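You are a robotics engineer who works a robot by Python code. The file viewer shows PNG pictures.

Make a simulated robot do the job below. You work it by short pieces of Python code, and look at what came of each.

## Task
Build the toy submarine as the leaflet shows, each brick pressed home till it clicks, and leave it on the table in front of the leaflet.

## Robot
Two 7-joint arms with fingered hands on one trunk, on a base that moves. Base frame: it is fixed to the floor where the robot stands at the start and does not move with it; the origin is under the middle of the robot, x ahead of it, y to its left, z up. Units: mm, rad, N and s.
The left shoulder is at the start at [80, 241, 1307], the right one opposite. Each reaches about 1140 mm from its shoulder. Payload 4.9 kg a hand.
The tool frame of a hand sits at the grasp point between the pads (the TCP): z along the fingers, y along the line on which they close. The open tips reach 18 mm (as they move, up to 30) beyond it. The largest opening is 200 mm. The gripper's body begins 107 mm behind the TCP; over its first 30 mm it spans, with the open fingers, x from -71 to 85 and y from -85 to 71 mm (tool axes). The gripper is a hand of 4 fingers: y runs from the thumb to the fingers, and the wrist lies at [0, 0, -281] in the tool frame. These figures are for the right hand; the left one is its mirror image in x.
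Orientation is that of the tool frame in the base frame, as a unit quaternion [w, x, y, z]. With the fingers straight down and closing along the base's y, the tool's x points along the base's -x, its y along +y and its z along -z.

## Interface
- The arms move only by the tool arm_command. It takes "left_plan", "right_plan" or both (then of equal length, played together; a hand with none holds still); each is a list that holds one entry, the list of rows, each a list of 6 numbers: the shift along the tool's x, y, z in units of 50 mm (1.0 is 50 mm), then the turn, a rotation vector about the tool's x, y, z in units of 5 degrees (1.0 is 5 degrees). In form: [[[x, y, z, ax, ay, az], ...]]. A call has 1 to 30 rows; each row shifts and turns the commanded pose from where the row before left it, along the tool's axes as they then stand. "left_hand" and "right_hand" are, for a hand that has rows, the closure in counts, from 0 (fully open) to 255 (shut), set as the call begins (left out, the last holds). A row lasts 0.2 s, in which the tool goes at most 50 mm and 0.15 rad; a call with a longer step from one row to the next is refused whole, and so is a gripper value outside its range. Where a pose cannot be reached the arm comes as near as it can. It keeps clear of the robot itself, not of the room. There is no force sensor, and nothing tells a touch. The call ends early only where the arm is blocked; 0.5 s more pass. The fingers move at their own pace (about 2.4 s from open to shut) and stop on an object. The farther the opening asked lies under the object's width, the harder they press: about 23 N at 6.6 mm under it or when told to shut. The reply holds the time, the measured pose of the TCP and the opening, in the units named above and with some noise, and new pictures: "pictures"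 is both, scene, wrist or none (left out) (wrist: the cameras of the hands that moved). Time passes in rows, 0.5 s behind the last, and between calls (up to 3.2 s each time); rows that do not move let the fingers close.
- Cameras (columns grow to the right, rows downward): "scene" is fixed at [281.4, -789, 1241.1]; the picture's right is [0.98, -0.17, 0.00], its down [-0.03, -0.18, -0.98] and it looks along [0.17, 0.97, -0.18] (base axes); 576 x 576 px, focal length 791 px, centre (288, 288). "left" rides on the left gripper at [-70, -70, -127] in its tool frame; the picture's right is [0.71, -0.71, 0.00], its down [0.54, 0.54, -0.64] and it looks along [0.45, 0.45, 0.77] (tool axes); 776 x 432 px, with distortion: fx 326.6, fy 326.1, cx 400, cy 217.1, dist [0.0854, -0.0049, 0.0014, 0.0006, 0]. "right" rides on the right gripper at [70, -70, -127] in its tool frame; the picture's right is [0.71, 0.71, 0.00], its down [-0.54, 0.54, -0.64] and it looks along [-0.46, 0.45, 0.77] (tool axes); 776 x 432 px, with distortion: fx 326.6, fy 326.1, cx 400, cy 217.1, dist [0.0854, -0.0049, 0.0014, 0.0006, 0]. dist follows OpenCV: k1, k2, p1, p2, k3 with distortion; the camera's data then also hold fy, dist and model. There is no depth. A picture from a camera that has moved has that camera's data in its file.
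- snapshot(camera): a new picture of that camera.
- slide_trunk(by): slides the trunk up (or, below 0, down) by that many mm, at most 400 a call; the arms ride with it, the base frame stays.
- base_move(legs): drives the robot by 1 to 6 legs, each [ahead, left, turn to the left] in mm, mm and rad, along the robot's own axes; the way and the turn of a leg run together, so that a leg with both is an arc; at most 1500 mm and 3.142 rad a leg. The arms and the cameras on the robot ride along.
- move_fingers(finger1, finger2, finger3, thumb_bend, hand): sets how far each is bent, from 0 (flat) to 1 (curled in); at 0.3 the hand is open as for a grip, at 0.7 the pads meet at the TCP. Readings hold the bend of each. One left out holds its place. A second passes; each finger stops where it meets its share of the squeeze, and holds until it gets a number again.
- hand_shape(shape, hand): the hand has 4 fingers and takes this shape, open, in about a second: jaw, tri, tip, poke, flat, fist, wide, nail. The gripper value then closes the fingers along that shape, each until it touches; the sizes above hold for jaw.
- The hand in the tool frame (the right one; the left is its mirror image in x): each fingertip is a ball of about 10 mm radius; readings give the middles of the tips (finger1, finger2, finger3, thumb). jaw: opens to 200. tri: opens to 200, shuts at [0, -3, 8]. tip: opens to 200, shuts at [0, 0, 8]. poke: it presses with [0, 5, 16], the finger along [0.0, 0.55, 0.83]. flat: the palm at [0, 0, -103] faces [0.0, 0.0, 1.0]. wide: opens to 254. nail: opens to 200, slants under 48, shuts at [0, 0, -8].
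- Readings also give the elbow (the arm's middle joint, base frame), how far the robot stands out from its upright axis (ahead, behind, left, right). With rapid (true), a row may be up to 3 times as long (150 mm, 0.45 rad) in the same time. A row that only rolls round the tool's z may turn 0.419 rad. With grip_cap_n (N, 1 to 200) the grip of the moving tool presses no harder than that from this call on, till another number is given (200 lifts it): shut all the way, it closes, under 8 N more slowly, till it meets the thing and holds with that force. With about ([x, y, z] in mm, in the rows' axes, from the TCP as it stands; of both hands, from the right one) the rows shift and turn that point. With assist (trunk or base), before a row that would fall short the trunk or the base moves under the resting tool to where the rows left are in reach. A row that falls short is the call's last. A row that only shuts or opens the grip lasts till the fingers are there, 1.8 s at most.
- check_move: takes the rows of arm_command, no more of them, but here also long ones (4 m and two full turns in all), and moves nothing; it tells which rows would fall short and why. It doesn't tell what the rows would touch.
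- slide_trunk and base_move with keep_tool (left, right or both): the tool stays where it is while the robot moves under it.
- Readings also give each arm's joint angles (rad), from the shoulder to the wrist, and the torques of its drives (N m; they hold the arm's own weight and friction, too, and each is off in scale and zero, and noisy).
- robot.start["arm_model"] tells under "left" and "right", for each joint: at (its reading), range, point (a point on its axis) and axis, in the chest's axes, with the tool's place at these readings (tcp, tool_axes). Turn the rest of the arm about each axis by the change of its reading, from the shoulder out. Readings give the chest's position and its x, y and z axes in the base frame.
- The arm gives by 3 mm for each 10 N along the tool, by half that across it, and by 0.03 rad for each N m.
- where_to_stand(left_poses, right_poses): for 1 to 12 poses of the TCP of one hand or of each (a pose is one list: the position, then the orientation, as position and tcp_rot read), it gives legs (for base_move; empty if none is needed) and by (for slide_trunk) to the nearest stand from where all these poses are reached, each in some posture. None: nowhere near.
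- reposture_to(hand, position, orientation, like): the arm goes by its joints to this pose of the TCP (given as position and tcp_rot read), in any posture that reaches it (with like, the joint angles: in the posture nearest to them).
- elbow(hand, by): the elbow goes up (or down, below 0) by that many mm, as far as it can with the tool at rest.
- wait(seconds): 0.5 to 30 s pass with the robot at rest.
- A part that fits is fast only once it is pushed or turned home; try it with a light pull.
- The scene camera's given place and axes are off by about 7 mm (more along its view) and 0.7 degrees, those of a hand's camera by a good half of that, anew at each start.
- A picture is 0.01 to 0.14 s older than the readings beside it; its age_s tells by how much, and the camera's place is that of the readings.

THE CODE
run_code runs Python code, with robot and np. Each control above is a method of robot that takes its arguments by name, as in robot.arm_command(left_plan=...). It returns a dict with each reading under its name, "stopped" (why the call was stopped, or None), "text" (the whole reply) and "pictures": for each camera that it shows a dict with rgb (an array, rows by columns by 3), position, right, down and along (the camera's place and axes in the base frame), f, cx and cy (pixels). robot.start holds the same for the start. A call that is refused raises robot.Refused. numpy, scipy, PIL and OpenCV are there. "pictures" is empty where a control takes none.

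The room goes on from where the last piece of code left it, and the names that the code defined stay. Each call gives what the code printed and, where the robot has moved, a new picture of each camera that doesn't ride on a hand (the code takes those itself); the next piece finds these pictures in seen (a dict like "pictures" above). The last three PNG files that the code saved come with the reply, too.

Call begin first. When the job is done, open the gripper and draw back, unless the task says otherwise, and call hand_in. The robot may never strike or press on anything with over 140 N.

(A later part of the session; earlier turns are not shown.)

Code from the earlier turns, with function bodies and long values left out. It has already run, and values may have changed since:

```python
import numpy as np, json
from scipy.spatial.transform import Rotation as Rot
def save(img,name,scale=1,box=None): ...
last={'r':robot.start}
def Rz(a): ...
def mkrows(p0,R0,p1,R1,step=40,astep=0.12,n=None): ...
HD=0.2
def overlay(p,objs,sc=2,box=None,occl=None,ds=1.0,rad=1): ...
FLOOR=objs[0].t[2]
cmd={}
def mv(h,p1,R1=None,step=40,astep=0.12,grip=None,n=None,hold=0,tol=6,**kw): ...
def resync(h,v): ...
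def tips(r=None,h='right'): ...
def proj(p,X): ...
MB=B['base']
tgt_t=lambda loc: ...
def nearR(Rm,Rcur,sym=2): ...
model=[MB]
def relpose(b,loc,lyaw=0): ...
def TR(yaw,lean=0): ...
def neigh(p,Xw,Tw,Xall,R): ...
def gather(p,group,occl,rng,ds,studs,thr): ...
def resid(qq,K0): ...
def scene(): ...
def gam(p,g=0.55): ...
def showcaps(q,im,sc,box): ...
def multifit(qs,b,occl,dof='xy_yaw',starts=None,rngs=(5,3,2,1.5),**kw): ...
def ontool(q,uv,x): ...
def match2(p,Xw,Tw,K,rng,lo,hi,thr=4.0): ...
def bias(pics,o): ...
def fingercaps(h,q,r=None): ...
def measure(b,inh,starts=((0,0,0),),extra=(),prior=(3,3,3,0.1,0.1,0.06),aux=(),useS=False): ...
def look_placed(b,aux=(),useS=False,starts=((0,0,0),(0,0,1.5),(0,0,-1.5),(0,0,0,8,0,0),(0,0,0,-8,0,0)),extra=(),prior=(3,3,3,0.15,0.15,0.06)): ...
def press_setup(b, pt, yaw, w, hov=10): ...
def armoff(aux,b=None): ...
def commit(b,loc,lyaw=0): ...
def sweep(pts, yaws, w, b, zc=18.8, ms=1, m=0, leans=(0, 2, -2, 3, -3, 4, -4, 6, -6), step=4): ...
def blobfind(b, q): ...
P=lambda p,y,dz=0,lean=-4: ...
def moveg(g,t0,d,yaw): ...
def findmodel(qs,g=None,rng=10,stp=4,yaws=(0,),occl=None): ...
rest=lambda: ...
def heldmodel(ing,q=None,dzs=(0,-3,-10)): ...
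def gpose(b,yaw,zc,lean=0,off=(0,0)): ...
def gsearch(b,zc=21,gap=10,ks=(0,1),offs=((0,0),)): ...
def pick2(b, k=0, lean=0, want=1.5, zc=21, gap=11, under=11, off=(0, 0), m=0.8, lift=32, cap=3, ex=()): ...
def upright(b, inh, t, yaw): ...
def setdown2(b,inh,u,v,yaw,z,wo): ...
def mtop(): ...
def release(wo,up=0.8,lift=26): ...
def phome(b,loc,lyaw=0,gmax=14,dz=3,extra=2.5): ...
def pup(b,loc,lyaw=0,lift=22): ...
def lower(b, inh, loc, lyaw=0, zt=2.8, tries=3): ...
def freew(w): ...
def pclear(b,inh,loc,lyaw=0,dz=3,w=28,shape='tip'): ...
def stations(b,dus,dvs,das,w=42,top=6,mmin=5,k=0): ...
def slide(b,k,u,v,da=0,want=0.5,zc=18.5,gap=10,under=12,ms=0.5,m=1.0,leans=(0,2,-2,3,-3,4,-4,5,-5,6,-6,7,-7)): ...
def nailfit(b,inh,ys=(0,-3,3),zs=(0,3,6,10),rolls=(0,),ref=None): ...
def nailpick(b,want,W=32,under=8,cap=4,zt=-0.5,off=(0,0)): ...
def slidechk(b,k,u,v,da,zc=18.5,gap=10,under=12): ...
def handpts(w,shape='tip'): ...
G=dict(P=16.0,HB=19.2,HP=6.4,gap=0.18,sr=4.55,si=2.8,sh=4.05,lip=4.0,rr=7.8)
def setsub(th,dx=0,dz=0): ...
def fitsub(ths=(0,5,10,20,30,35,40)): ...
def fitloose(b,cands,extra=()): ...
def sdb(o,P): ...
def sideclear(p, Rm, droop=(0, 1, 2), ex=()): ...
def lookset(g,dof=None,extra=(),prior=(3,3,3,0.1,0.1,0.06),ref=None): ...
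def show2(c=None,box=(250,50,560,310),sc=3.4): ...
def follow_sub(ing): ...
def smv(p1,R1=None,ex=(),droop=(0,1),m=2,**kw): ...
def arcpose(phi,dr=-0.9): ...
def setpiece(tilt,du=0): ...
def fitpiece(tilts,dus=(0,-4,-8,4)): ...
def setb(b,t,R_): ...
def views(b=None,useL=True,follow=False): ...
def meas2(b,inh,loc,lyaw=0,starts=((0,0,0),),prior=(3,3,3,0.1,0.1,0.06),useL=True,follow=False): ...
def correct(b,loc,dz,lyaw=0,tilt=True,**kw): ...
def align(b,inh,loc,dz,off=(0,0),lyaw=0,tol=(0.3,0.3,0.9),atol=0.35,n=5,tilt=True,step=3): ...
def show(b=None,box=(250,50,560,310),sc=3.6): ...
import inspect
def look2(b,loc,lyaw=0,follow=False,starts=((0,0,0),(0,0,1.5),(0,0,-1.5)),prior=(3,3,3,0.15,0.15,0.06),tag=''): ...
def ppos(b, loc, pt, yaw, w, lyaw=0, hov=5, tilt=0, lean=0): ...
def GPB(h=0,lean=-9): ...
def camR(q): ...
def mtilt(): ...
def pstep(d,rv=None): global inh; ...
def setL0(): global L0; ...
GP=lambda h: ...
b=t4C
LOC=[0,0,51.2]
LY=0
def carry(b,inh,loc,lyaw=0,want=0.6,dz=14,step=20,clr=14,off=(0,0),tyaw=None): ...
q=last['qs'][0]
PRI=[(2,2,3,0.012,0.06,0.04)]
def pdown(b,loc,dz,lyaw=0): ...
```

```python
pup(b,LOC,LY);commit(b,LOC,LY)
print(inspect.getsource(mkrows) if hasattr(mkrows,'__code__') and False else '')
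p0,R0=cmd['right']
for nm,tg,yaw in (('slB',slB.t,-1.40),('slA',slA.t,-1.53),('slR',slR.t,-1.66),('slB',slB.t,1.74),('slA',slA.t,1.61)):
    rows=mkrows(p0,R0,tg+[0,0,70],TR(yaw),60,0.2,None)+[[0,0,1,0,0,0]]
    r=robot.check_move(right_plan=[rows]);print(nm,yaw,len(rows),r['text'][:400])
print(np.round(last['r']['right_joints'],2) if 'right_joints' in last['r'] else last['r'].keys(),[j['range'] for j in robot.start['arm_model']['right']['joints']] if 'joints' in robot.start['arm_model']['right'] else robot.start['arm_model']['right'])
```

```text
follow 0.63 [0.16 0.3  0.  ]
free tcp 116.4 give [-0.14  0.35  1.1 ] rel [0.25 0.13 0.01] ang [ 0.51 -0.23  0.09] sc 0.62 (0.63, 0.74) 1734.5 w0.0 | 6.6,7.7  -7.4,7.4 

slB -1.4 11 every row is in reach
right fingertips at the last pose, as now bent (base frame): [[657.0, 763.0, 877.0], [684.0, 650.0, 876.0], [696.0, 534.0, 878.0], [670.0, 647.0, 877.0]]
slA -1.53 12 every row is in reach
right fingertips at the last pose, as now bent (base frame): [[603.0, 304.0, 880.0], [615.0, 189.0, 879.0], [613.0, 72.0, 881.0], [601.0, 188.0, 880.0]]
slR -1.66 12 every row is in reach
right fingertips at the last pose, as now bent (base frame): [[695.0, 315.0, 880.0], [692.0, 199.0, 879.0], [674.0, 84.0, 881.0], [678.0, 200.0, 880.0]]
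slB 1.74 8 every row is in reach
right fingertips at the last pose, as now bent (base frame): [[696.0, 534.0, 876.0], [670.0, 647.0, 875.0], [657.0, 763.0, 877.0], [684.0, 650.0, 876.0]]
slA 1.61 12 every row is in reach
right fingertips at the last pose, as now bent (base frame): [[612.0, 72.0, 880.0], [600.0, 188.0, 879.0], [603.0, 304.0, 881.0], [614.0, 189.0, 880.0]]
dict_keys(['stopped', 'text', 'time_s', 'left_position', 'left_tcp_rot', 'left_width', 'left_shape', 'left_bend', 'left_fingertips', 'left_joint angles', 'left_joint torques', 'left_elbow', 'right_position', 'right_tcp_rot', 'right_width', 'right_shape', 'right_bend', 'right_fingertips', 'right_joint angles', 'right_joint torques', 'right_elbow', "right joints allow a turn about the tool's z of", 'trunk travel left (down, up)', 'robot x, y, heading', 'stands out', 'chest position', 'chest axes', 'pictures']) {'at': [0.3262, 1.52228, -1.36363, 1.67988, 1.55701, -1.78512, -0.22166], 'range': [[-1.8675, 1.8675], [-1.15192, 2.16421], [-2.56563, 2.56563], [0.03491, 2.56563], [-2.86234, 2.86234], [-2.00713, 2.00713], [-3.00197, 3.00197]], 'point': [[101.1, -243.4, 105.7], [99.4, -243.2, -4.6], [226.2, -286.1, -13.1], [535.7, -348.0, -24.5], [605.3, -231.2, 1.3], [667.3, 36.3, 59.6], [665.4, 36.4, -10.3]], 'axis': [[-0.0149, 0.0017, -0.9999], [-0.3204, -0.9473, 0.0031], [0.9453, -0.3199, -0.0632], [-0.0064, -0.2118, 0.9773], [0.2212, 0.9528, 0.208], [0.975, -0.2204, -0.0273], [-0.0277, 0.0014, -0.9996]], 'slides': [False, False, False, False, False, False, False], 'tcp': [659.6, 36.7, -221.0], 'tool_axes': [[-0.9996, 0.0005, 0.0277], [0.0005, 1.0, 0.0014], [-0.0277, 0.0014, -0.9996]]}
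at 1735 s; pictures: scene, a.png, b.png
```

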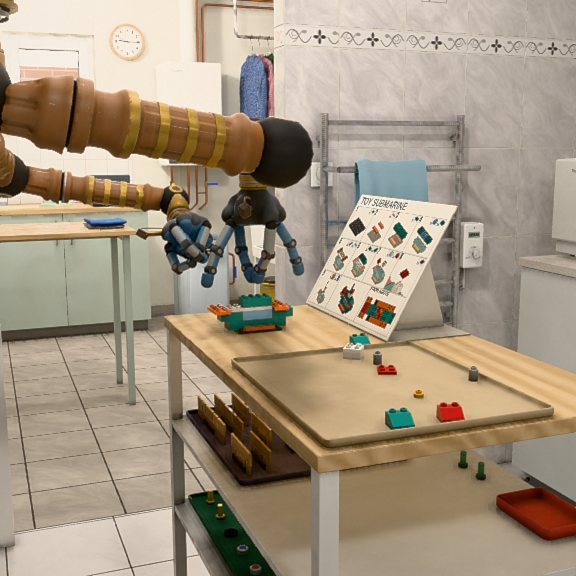

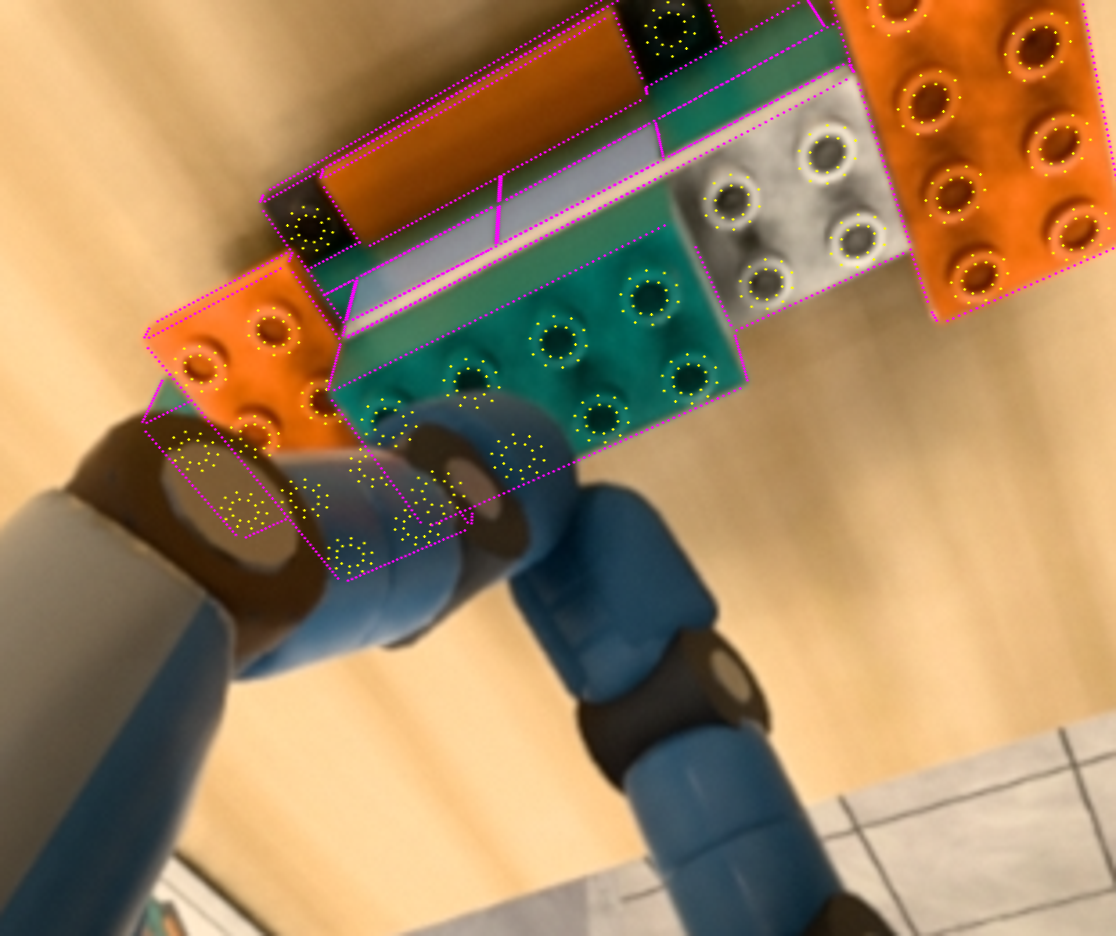

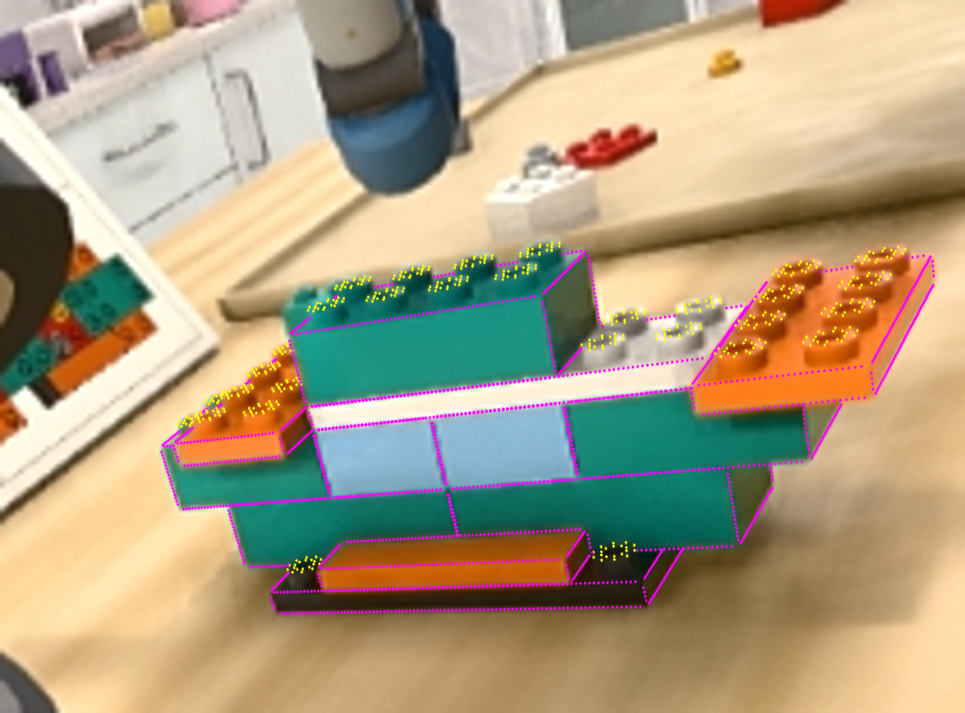

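```python
def travel(p,Rm,zs=None,h='right'):
    p0,R0=cmd[h];zs=zs or max(p0[2],p[2],FLOOR+85)
    if zs>p0[2]+1: mv(h,[p0[0],p0[1],zs],R0,step=25)
    (smv([p[0],p[1],zs],Rm,droop=(0,1,2),m=4) if h=='right' else mv(h,[p[0],p[1],zs],Rm))
    if zs>p[2]+1: mv(h,p,Rm,step=25)
b=slB;LOC=[-48,0,51.2];LY=np.pi
q,inh=pick2(b,0,0,want=1.74,zc=19.5,off=(-1.5,0))
print(pclear(b,inh,LOC,LY))
save(overlay(q,[b],sc=3,box=(250,50,560,310)),'a.png')
```

```text
approach slB d [-2.16  1.65  0.  ] rot [0.   0.   0.98] n 104 med 0.20 sc 0.40 sd [0.11 0.14 0.   0.   0.   0.58] arm [-2.    1.21  2.4  -0.01 -0.05  0.19]
clear [(28.9, 'rim'), (15.6, 'gB')] [-0.54  0.22  0.02  0.06 -0.14  0.16]
closed 1747.9 w28.1 | 24.3,8.5  -22.5,7.7 | side 136,-4 -138,-6 
       1748.9 w27.0 | 24.3,8.5  -22.5,7.7 | side 138,-6 -132,-3
held [ 1.03 -0.15 19.86] [-1.42 -0.21 -0.  ] score 0.47 1751.1 w27.1 | 24.3,8.5  -22.5,7.7 | side 138,-6 -132,-3
[(2.4, 'w6'), (14.9, 'orA')]
at 1751 s; pictures: scene, a.png
```

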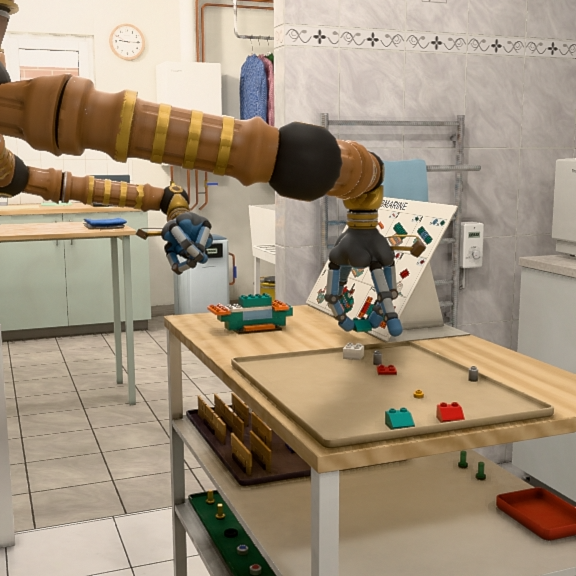

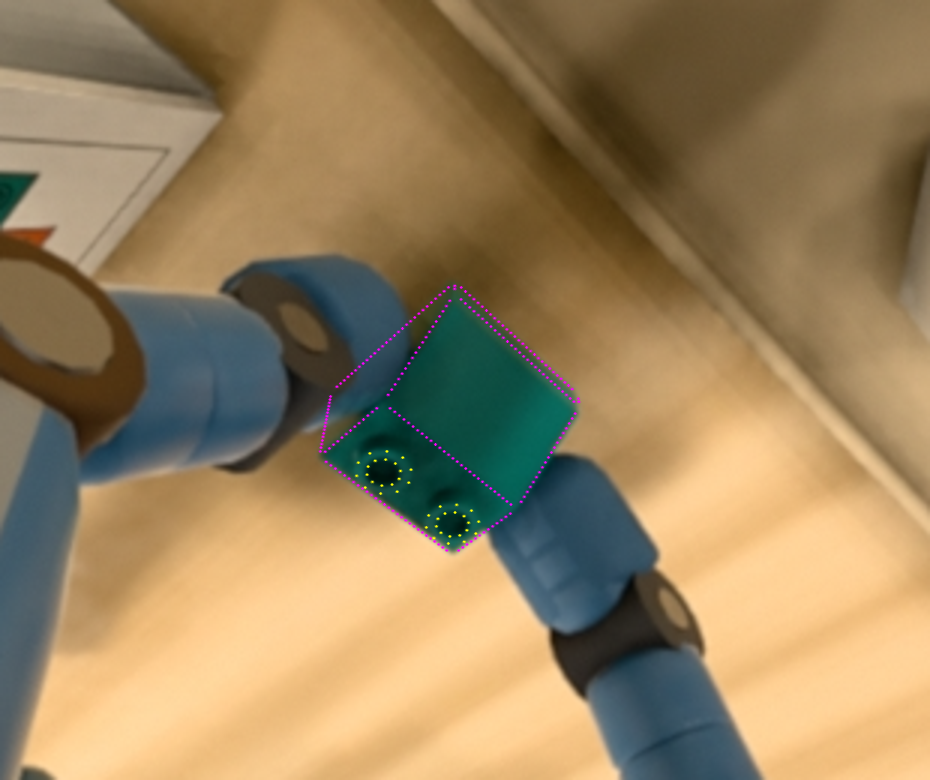

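```python
carry(b,inh,LOC,LY,want=0.2,off=(-4,0),dz=26)
inh,v=meas2(b,inh,LOC,LY,follow=True);resync('right',v)
inh=align(b,inh,LOC,14,off=(-3,0),lyaw=LY,tol=(0.8,0.8,1.2),atol=0.8,n=2,step=5)
inh=align(b,inh,LOC,6,off=(-2,0),lyaw=LY,tol=(0.6,0.5,0.9),atol=0.6,n=3);show(b)
```

```text
tool yaw 1.76 -> 0.19 final side [[(30.9, 't3B'), (33.8, 'orA')], [(16.3, 'orA'), (17.0, 't3B')], [(1.8, 'orA'), (8.1, 't3B')]]
follow 0.54 [-1.42 -0.69  0.  ]
rel [-1.69 -1.53 26.19] ang [-0.71  1.46  0.03] | inh [ 2.18 -0.91 18.25] arm [ 2.18 -0.68 -1.39] sc 0.35 (0.54, 0.74) w26.5
rel [-1.63 -0.36 14.2 ] ang [-0.18 -1.21 -0.48] | inh [ 1.76 -0.74 18.7 ] arm [ 0.98 -0.36  0.63] sc 0.40 (0.51, 0.73) w26.5
rel [-3.62  0.21 14.09] ang [-0.19 -0.56 -0.07] | inh [ 1.99 -0.87 18.51] arm [-0.35  0.24 -0.09] sc 0.37 (0.54, 0.73) w26.5
rel [-2.38 -0.7   6.48] ang [ 0.12 -0.36 -0.2 ] | inh [ 2.03 -0.96 18.23] arm [-0.21 -0.64  0.21] sc 0.35 (0.51, 0.71) w26.5
rel [-1.08 -0.01  5.8 ] ang [-0.33 -1.    0.1 ] | inh [ 1.74 -0.96 18.47] arm [0.58 0.13 0.02] sc 0.36 (0.56, 0.72) w26.5
rel [-2.78  0.32  6.58] ang [-0.21 -0.58  0.27] | inh [ 2.03 -1.05 18.23] arm [-0.57  0.3   0.35] sc 0.36 (0.54, 0.72) w26.5
at 1763 s; pictures: scene, a.png, b.png
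```

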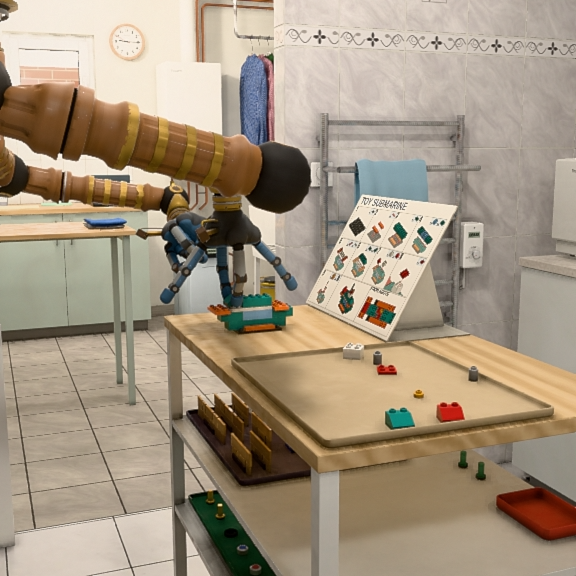

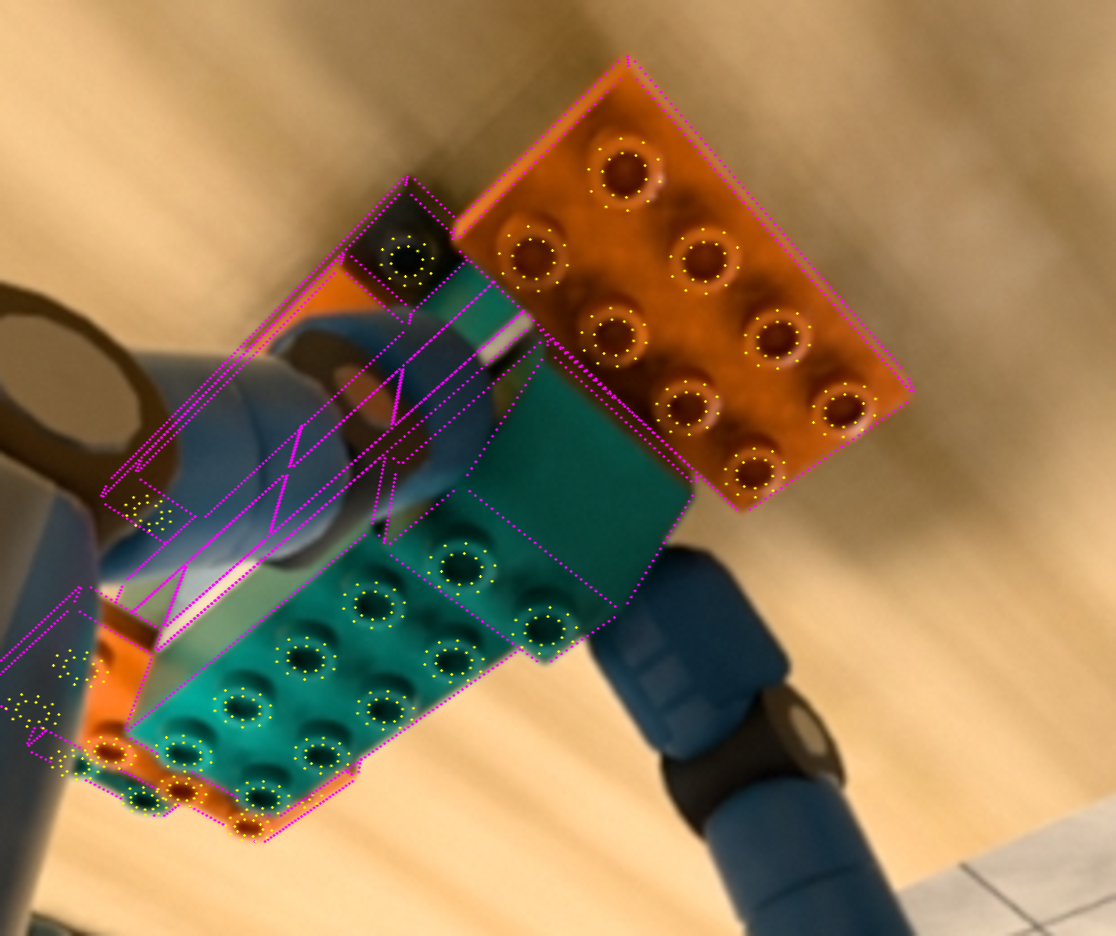

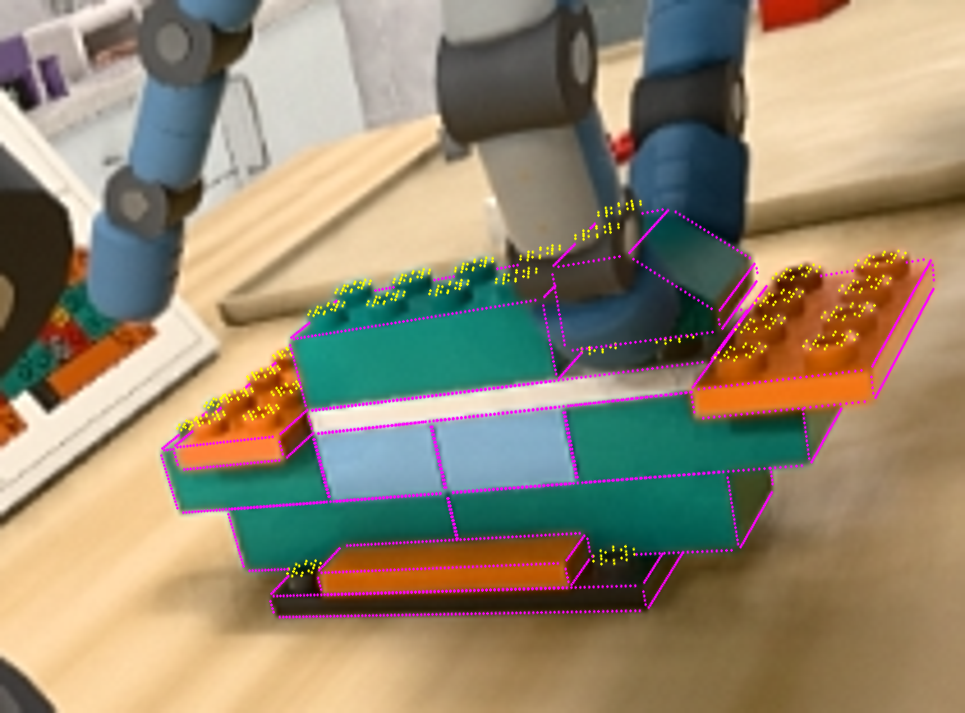

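```python
inh=align(b,inh,LOC,5.6,off=(-0.2,0),lyaw=LY,tol=(0.35,0.35,0.8),atol=0.5,n=4,tilt=False,step=1.2)
d,a=relpose(b,LOC,LY)
mv('right',cmd['right'][0]+MB.R@[-d[0],-d[1],0]-[0,0,d[2]-3.0],step=1.5);inh,v=meas2(b,inh,LOC,LY);print(tips())
show(b)
```

```text
rel [0.06 0.11 4.63] ang [-0.57 -0.23 -0.53] | inh [ 1.87 -0.94 18.57] arm [ 0.07  0.02 -0.64] sc 0.38 (0.56, 0.72) w26.5
rel [-0.22  0.02  6.07] ang [-0.45 -0.66  0.03] | inh [ 1.93 -1.   18.44] arm [-0.02  0.09  0.36] sc 0.38 (0.57, 0.72) w26.5
rel [-1.83 -0.04  3.31] ang [-0.37  4.1   0.62] | inh [ 3.43 -0.83 18.49] arm [-0.27 -0.25  0.41] sc 0.31 (0.57, 0.71) w26.5
Traceback (most recent call last):
  File "code231", line 3, in <module>
    mv('right',cmd['right'][0]+MB.R@[-d[0],-d[1],0]-[0,0,d[2]-3.0],step=1.5);inh,v=meas2(b,inh,LOC,LY);print(tips())
                                                                                   ~~~~~^^^^^^^^^^^^^^
  File "code192", line 27, in meas2
    if s<0.33: show(b);raise RuntimeError('part not where expected')
                       ^^^^^^^^^^^^^^^^^^^^^^^^^^^^^^^^^^^^^^^^^^^^^
RuntimeError: part not where expected
at 1766 s; pictures: scene, a.png, b.png
```

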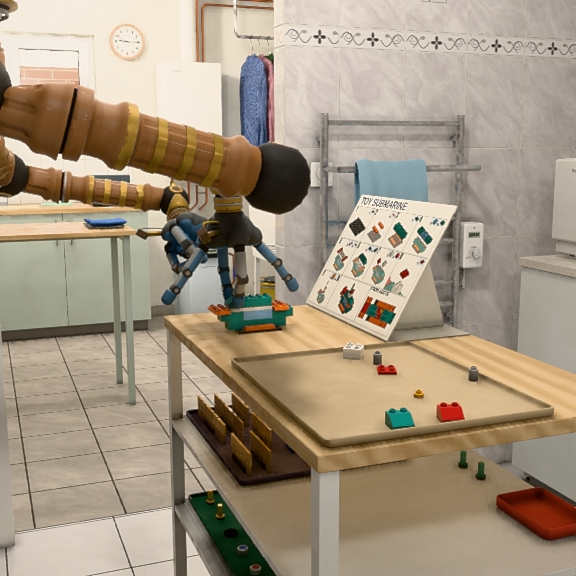

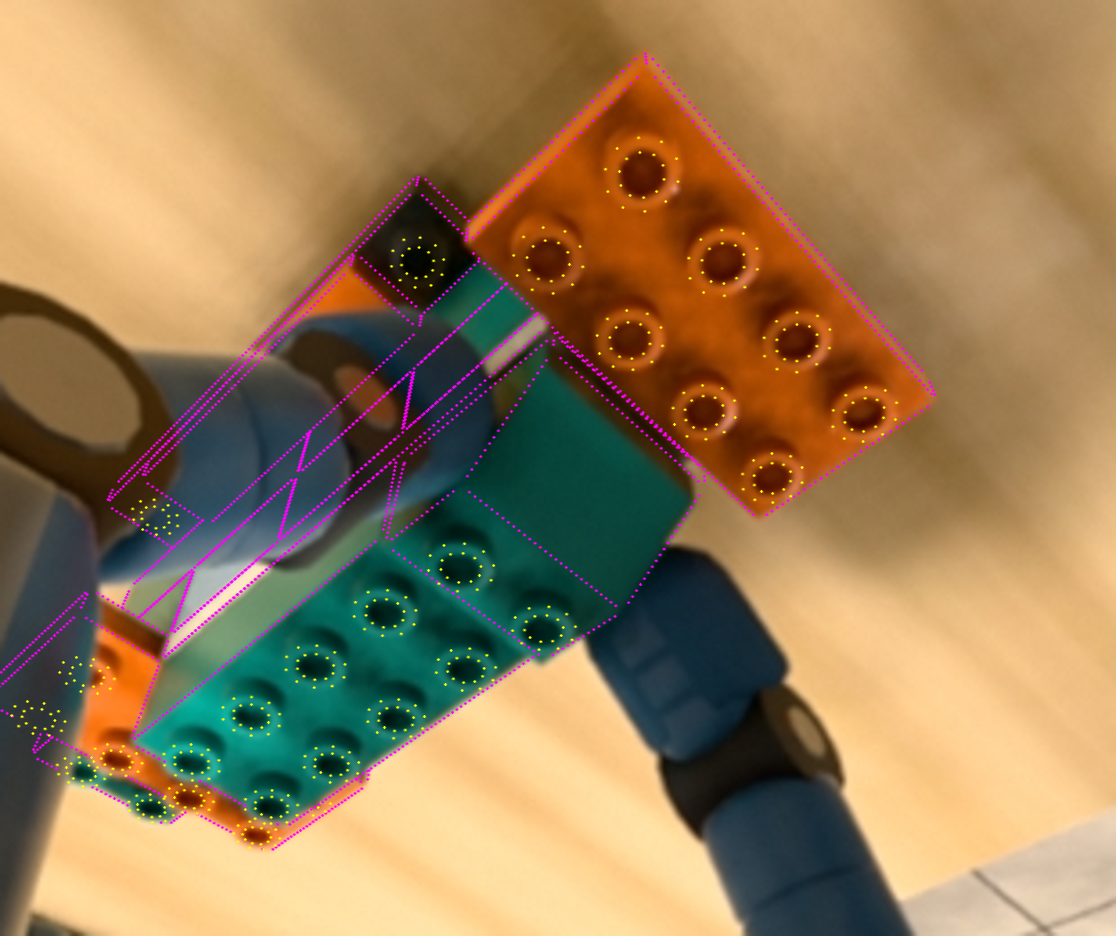

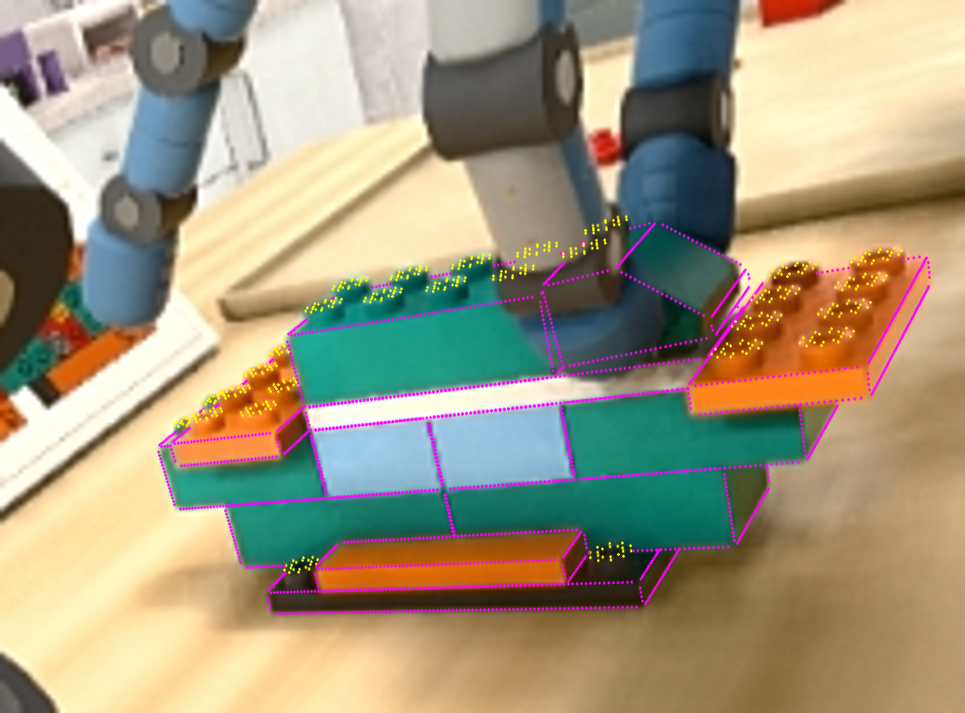

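```python
setb(b,tgt_t(LOC)+[0,0,3.5],MB.R@Rz(LY))
look2(b,LOC,LY,prior=(1,1,1,0.005,0.005,0.02),starts=((0,0,0),),tag='level')
release(44,up=0.4);look2(b,LOC,LY,prior=(1,1,1,0.01,0.01,0.03),tag='rel');show(b)
```

```text
level tcp 73.1 give [-0.31 -0.19  0.42] rel [-0.19 -0.03  3.66] ang [-0.02  0.03 -0.72] sc 0.34 (0.56, 0.71) 1765.9 w26.5 | 24.3,8.5  -22.8,8.1 
rel tcp 98.6 give [-0.82 -0.72 -0.5 ] rel [-0.5  -0.27  3.82] ang [-0.09  0.4  -0.81] sc 0.41 (0.54, 0.72) 1770.6 w42.4 | 31.8,7.6  -32.3,8.7
at 1771 s; pictures: scene, a.png, b.png
```

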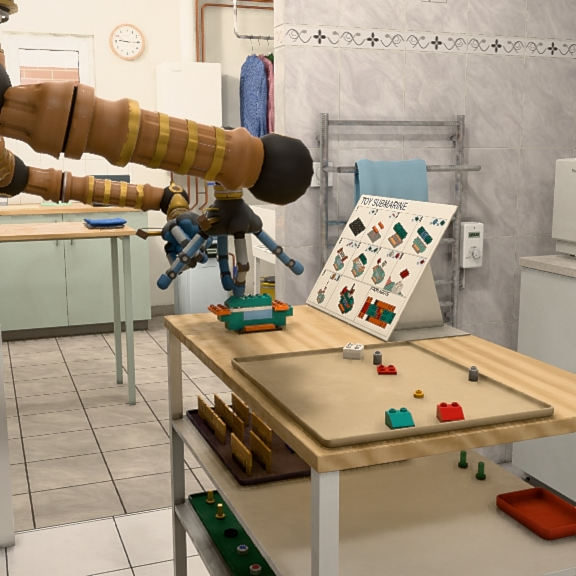

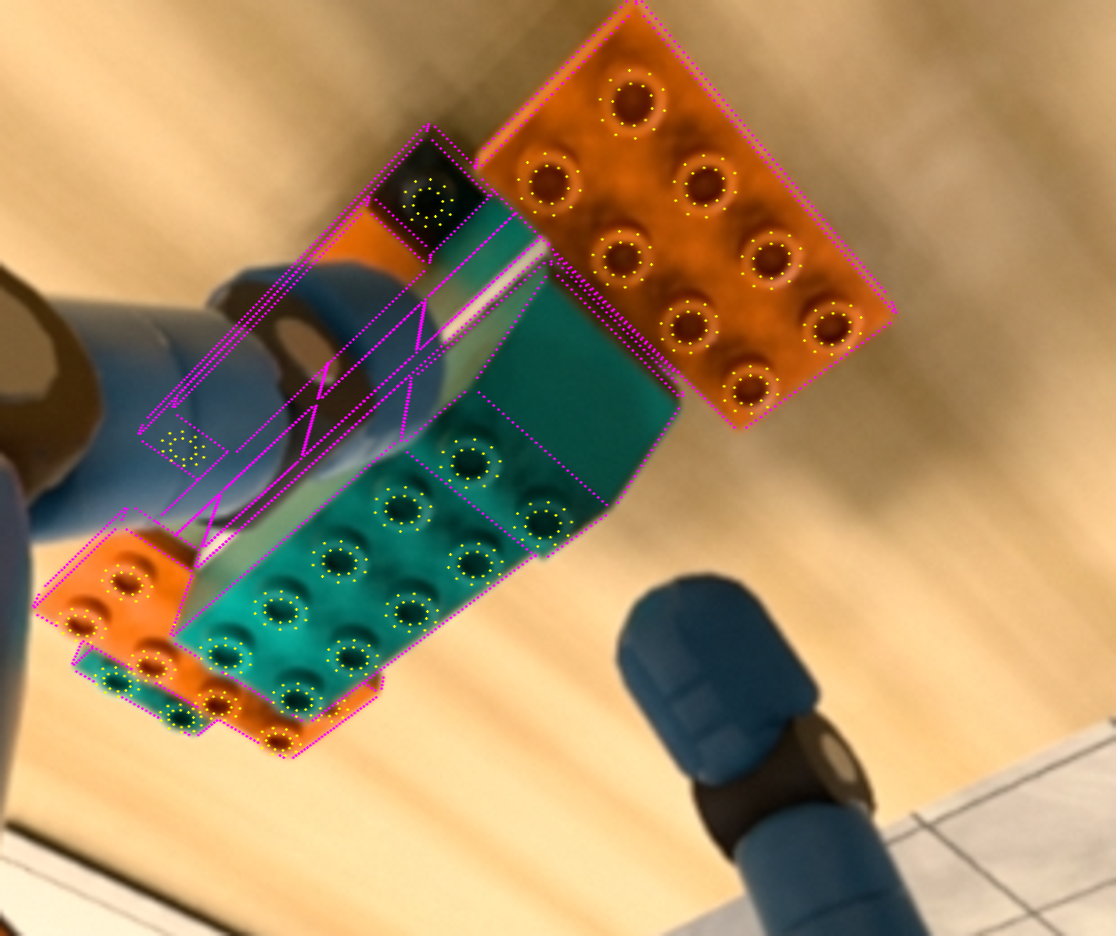

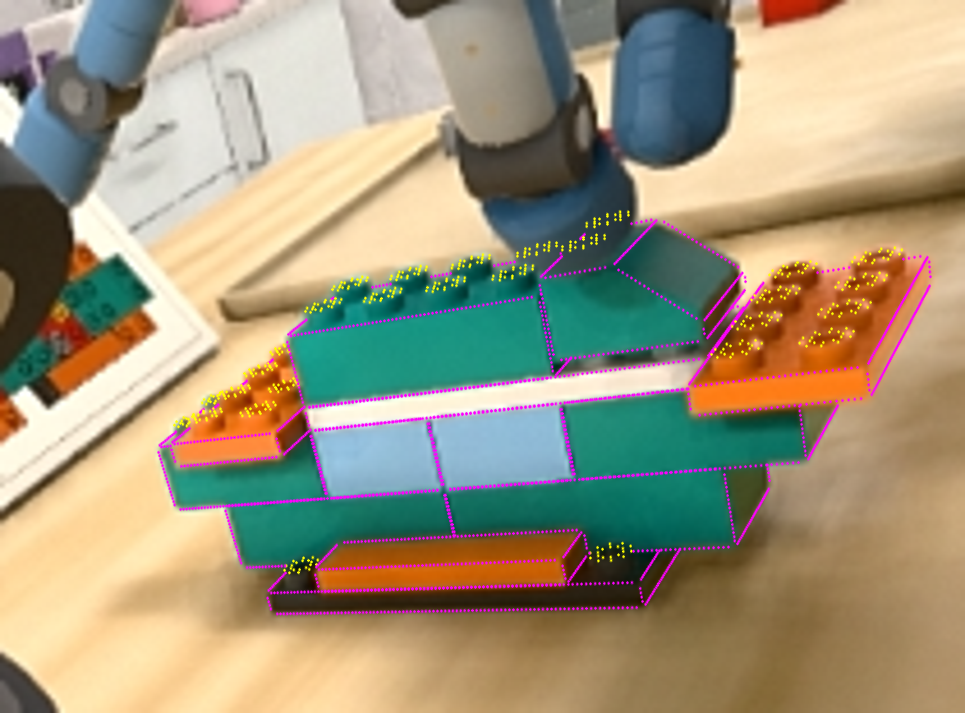

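```python
def ppos(b,loc,pt,yaw,w,lyaw=0,hov=5,tilt=0,lean=0,ms=3):
    # pt: the point (model axes) under the middle of the two tips, at the height where their undersides touch
    Rm=TR(yaw,lean)@Rot.from_euler('x',tilt,degrees=True).as_matrix();GP=lambda h:tgt_t(pt)+[0,0,9.3+h]-Rm@[0,0,8]
    c=sideclear(GP(-4),Rm);print('side',c)
    if min(x[0][0] for x in c)<ms: raise RuntimeError('side finger')
    p0,R0=cmd['right'];zs=max(p0[2],GP(14)[2],mtop()+26)
    if zs>p0[2]+1: mv('right',[p0[0],p0[1],zs],step=10)
    smv([GP(0)[0],GP(0)[1],zs],Rm,step=20,droop=(0,1,2))
    if last['r']['right_shape']!='tip': last['r']=robot.hand_shape(shape='tip',hand='right')
    freew(w);smv(GP(hov+4),step=8,droop=(0,1,2));v=look2(b,loc,lyaw,follow=True,tag='over',prior=PRI[0]);resync('right',v)
    mv('right',GP(hov),Rm,step=3);v=look2(b,loc,lyaw,tag='near',prior=PRI[0]);resync('right',v*[1,1,1,0,0,0]);mv('right',GP(1),Rm,step=2)
PRI[0]=(1.5,1.5,3,0.012,0.025,0.03)
ppos(b,LOC,[-44.3,0,51.2+3.5+19.2+3.5],HD+0.05,0,lyaw=LY)
print(phome(b,LOC,LY,gmax=10,dz=2.5));show(b)
```

```text
side [[(48.4, 't3B'), (50.8, 'orA')], [(33.7, 'orA'), (34.0, 't3B')], [(19.4, 'orA'), (24.8, 't3B')]]
follow 0.56 [1.62 1.36 0.  ]
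over tcp 103.4 give [ 0.43 -0.27 -0.28] rel [-1.2  -0.33  3.57] ang [-0.01  0.99 -0.88] sc 0.40 (0.57, 0.72) 1777.0 w0.0 | 7.9,9.1  -6.2,8.5 
near tcp 99.7 give [ 0.06  0.54 -0.  ] rel [-1.3  -0.34  3.57] ang [ 0.02  1.5  -0.92] sc 0.42 (0.56, 0.72) 1782.2 w0.0 | 7.9,9.1  -6.2,8.5 
press tcp 95.4 give [1.   0.08 2.22] rel [-1.25 -0.25  3.3 ] ang [ 0.04  2.87 -1.73] sc 0.40 (0.58, 0.73) 1788.9 w0.0 | 7.7,7.9  -6.2,8.5 
press tcp 95.0 give [0.82 0.32 4.29] rel [-1.34 -0.18  3.06] ang [-0.16  3.67 -1.92] sc 0.39 (0.58, 0.72) 1794.0 w0.0 | 7.7,7.9  -6.2,8.5 
press tcp 92.9 give [0.7  0.23 4.75] rel [-1.29 -0.1   0.99] ang [-0.31  3.65 -0.44] sc 0.36 (0.57, 0.72) 1795.0 w0.0 | 7.7,7.9  -6.2,8.5 
press tcp 92.2 give [0.52 0.38 6.46] rel [-1.04 -0.08  0.7 ] ang [-0.33  3.82  0.38] sc 0.42 (0.59, 0.73) 1795.8 w0.0 | 7.7,7.9  -6.2,8.5 
press tcp 92.0 give [0.29 0.42 8.77] rel [-1.1  -0.05  0.52] ang [-0.35  3.54  0.73] sc 0.43 (0.56, 0.74) 1796.8 w0.0 | 7.7,7.9  -6.2,8.5 
press tcp 91.9 give [ 0.52  0.5  11.2 ] rel [-0.96 -0.03  0.5 ] ang [-0.4   3.39  0.65] sc 0.42 (0.57, 0.73) 1797.7 w0.0 | 7.7,7.9  -6.2,8.5 
halt
False
at 1798 s; pictures: scene, a.png, b.png
```

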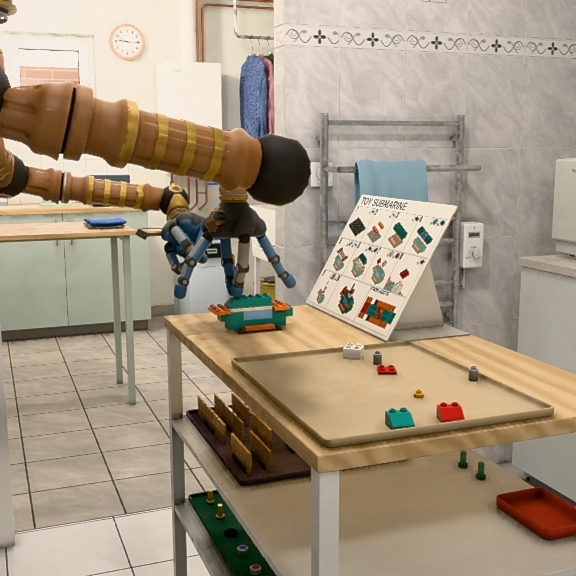

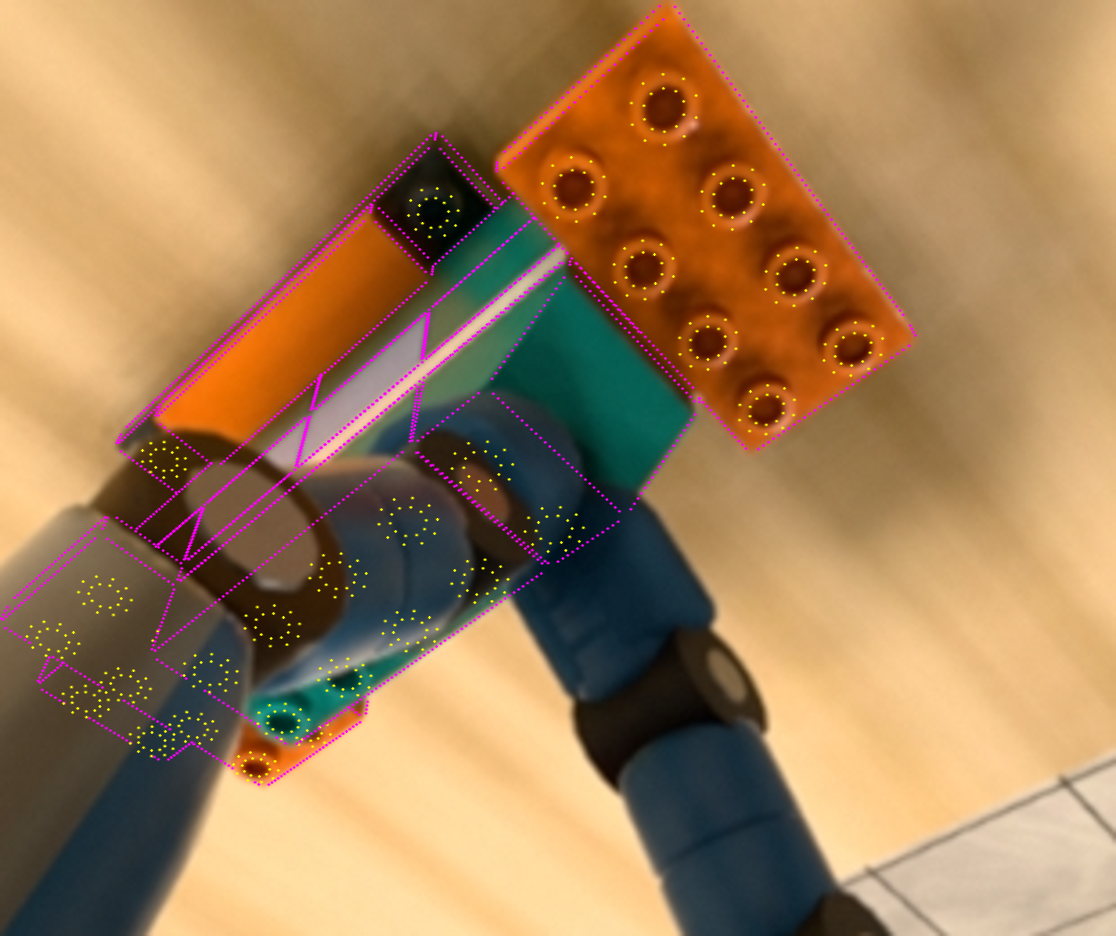

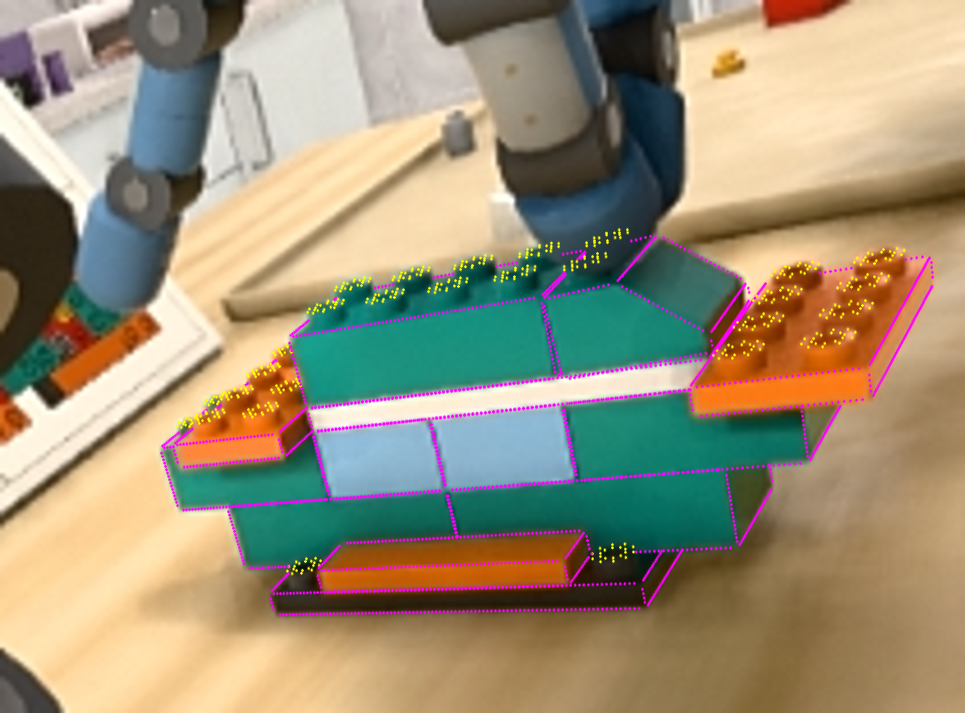

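```python
pup(b,LOC,LY)
def zoomL(pt,hw=(26,40),sc=14,ob=()):
    L=last['L'];c=proj(L,[tgt_t(pt)])[0];return np.rot90(overlay(L,list(ob),sc=sc,box=(c[0]-hw[0],c[1]-hw[1],c[0]+hw[0],c[1]+hw[1])),-1)
def zoomR(pt,hw=(55,45),sc=10,ob=()):
    q=last['qs'][0];c=proj(q,[tgt_t(pt)])[0];return overlay(q,list(ob),sc=sc,box=(c[0]-hw[0],c[1]-hw[1],c[0]+hw[0],c[1]+hw[1]))
freew(70);look2(b,LOC,LY,tag='open')
save(zoomL([-48,16,57]),'b.png');save(zoomR([-50,-5,57]),'a.png')
commit(b,LOC,LY);save(zoomL([-48,16,57],ob=model),'c.png')
```

```text
follow 0.53 [ 0.3  -1.72  0.  ]
free tcp 117.7 give [-0.08 -2.17  0.81] rel [-1.14  0.06  0.35] ang [0.25 2.6  0.25] sc 0.41 (0.55, 0.73) 1800.7 w0.0 | 7.9,9.4  -6.2,8.5 
open tcp 117.4 give [-0.11 -2.13  0.5 ] rel [-1.2   0.08  0.34] ang [0.22 2.74 0.11] sc 0.45 (0.56, 0.72) 1809.4 w68.3 | 44.2,7.6  -44.6,8.3
at 1809 s; pictures: scene, b.png, a.png, c.png
```

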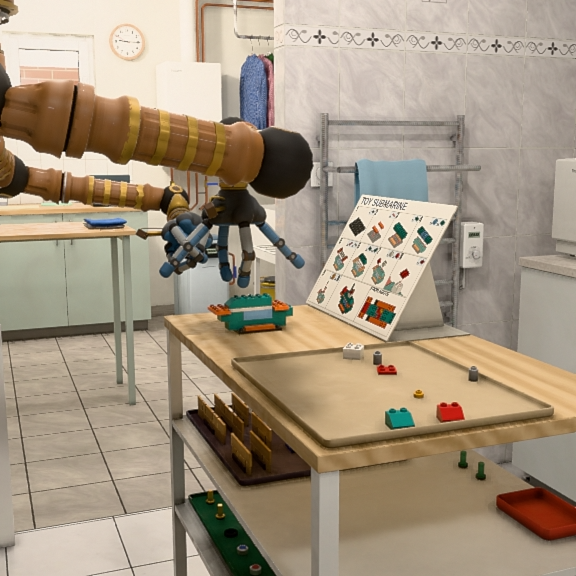

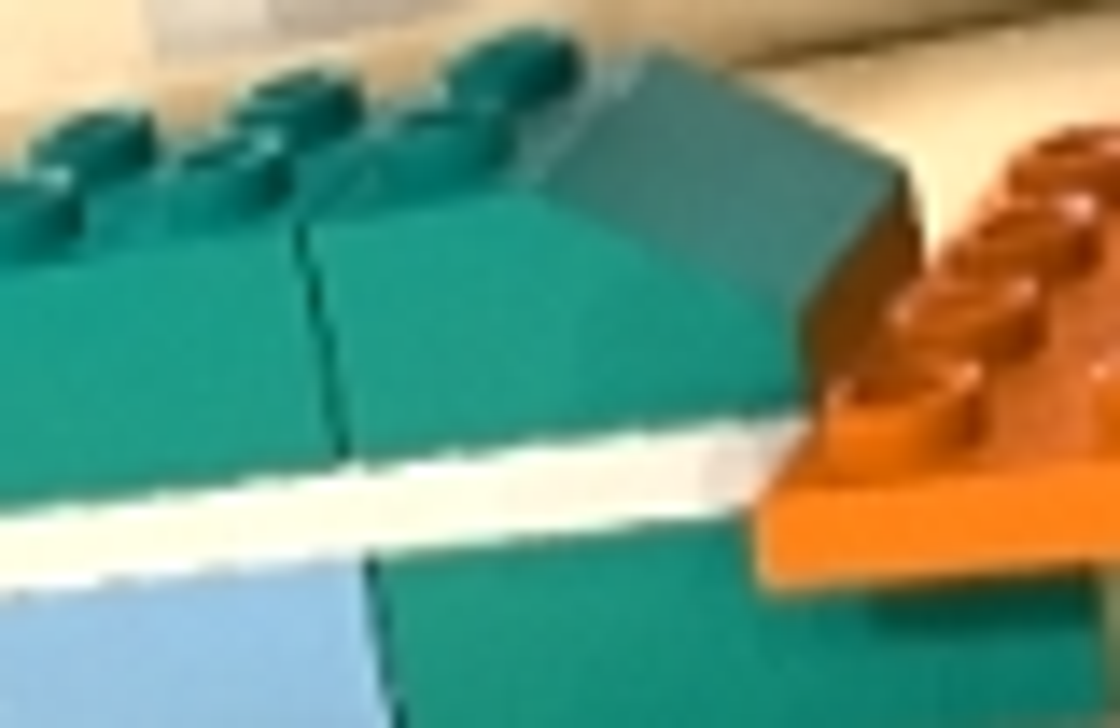

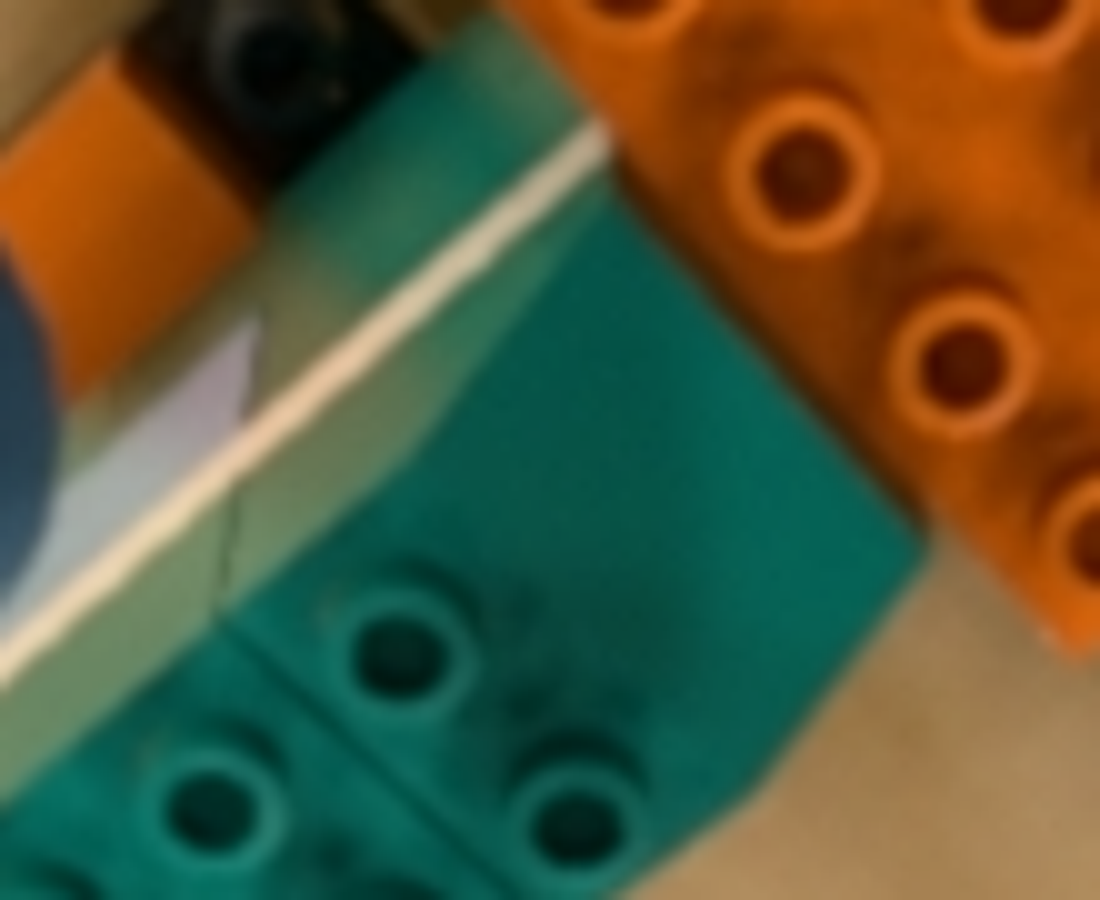

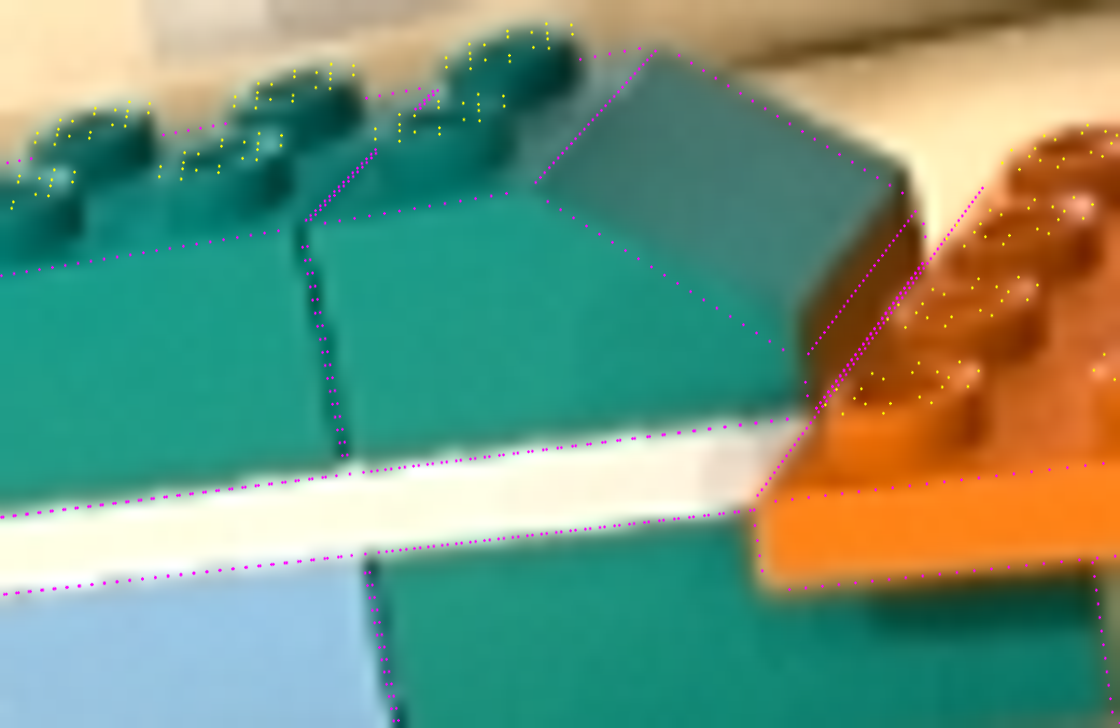

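```python
print(G)
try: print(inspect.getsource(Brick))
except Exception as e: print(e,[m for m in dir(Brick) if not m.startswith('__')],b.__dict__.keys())
```

```text
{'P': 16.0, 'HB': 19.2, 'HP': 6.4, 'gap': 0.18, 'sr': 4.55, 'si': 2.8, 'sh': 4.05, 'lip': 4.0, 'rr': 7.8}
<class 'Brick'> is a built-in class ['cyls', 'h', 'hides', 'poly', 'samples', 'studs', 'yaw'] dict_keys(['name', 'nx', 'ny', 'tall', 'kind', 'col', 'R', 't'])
at 1809 s; pictures: none, as the robot has not moved
```

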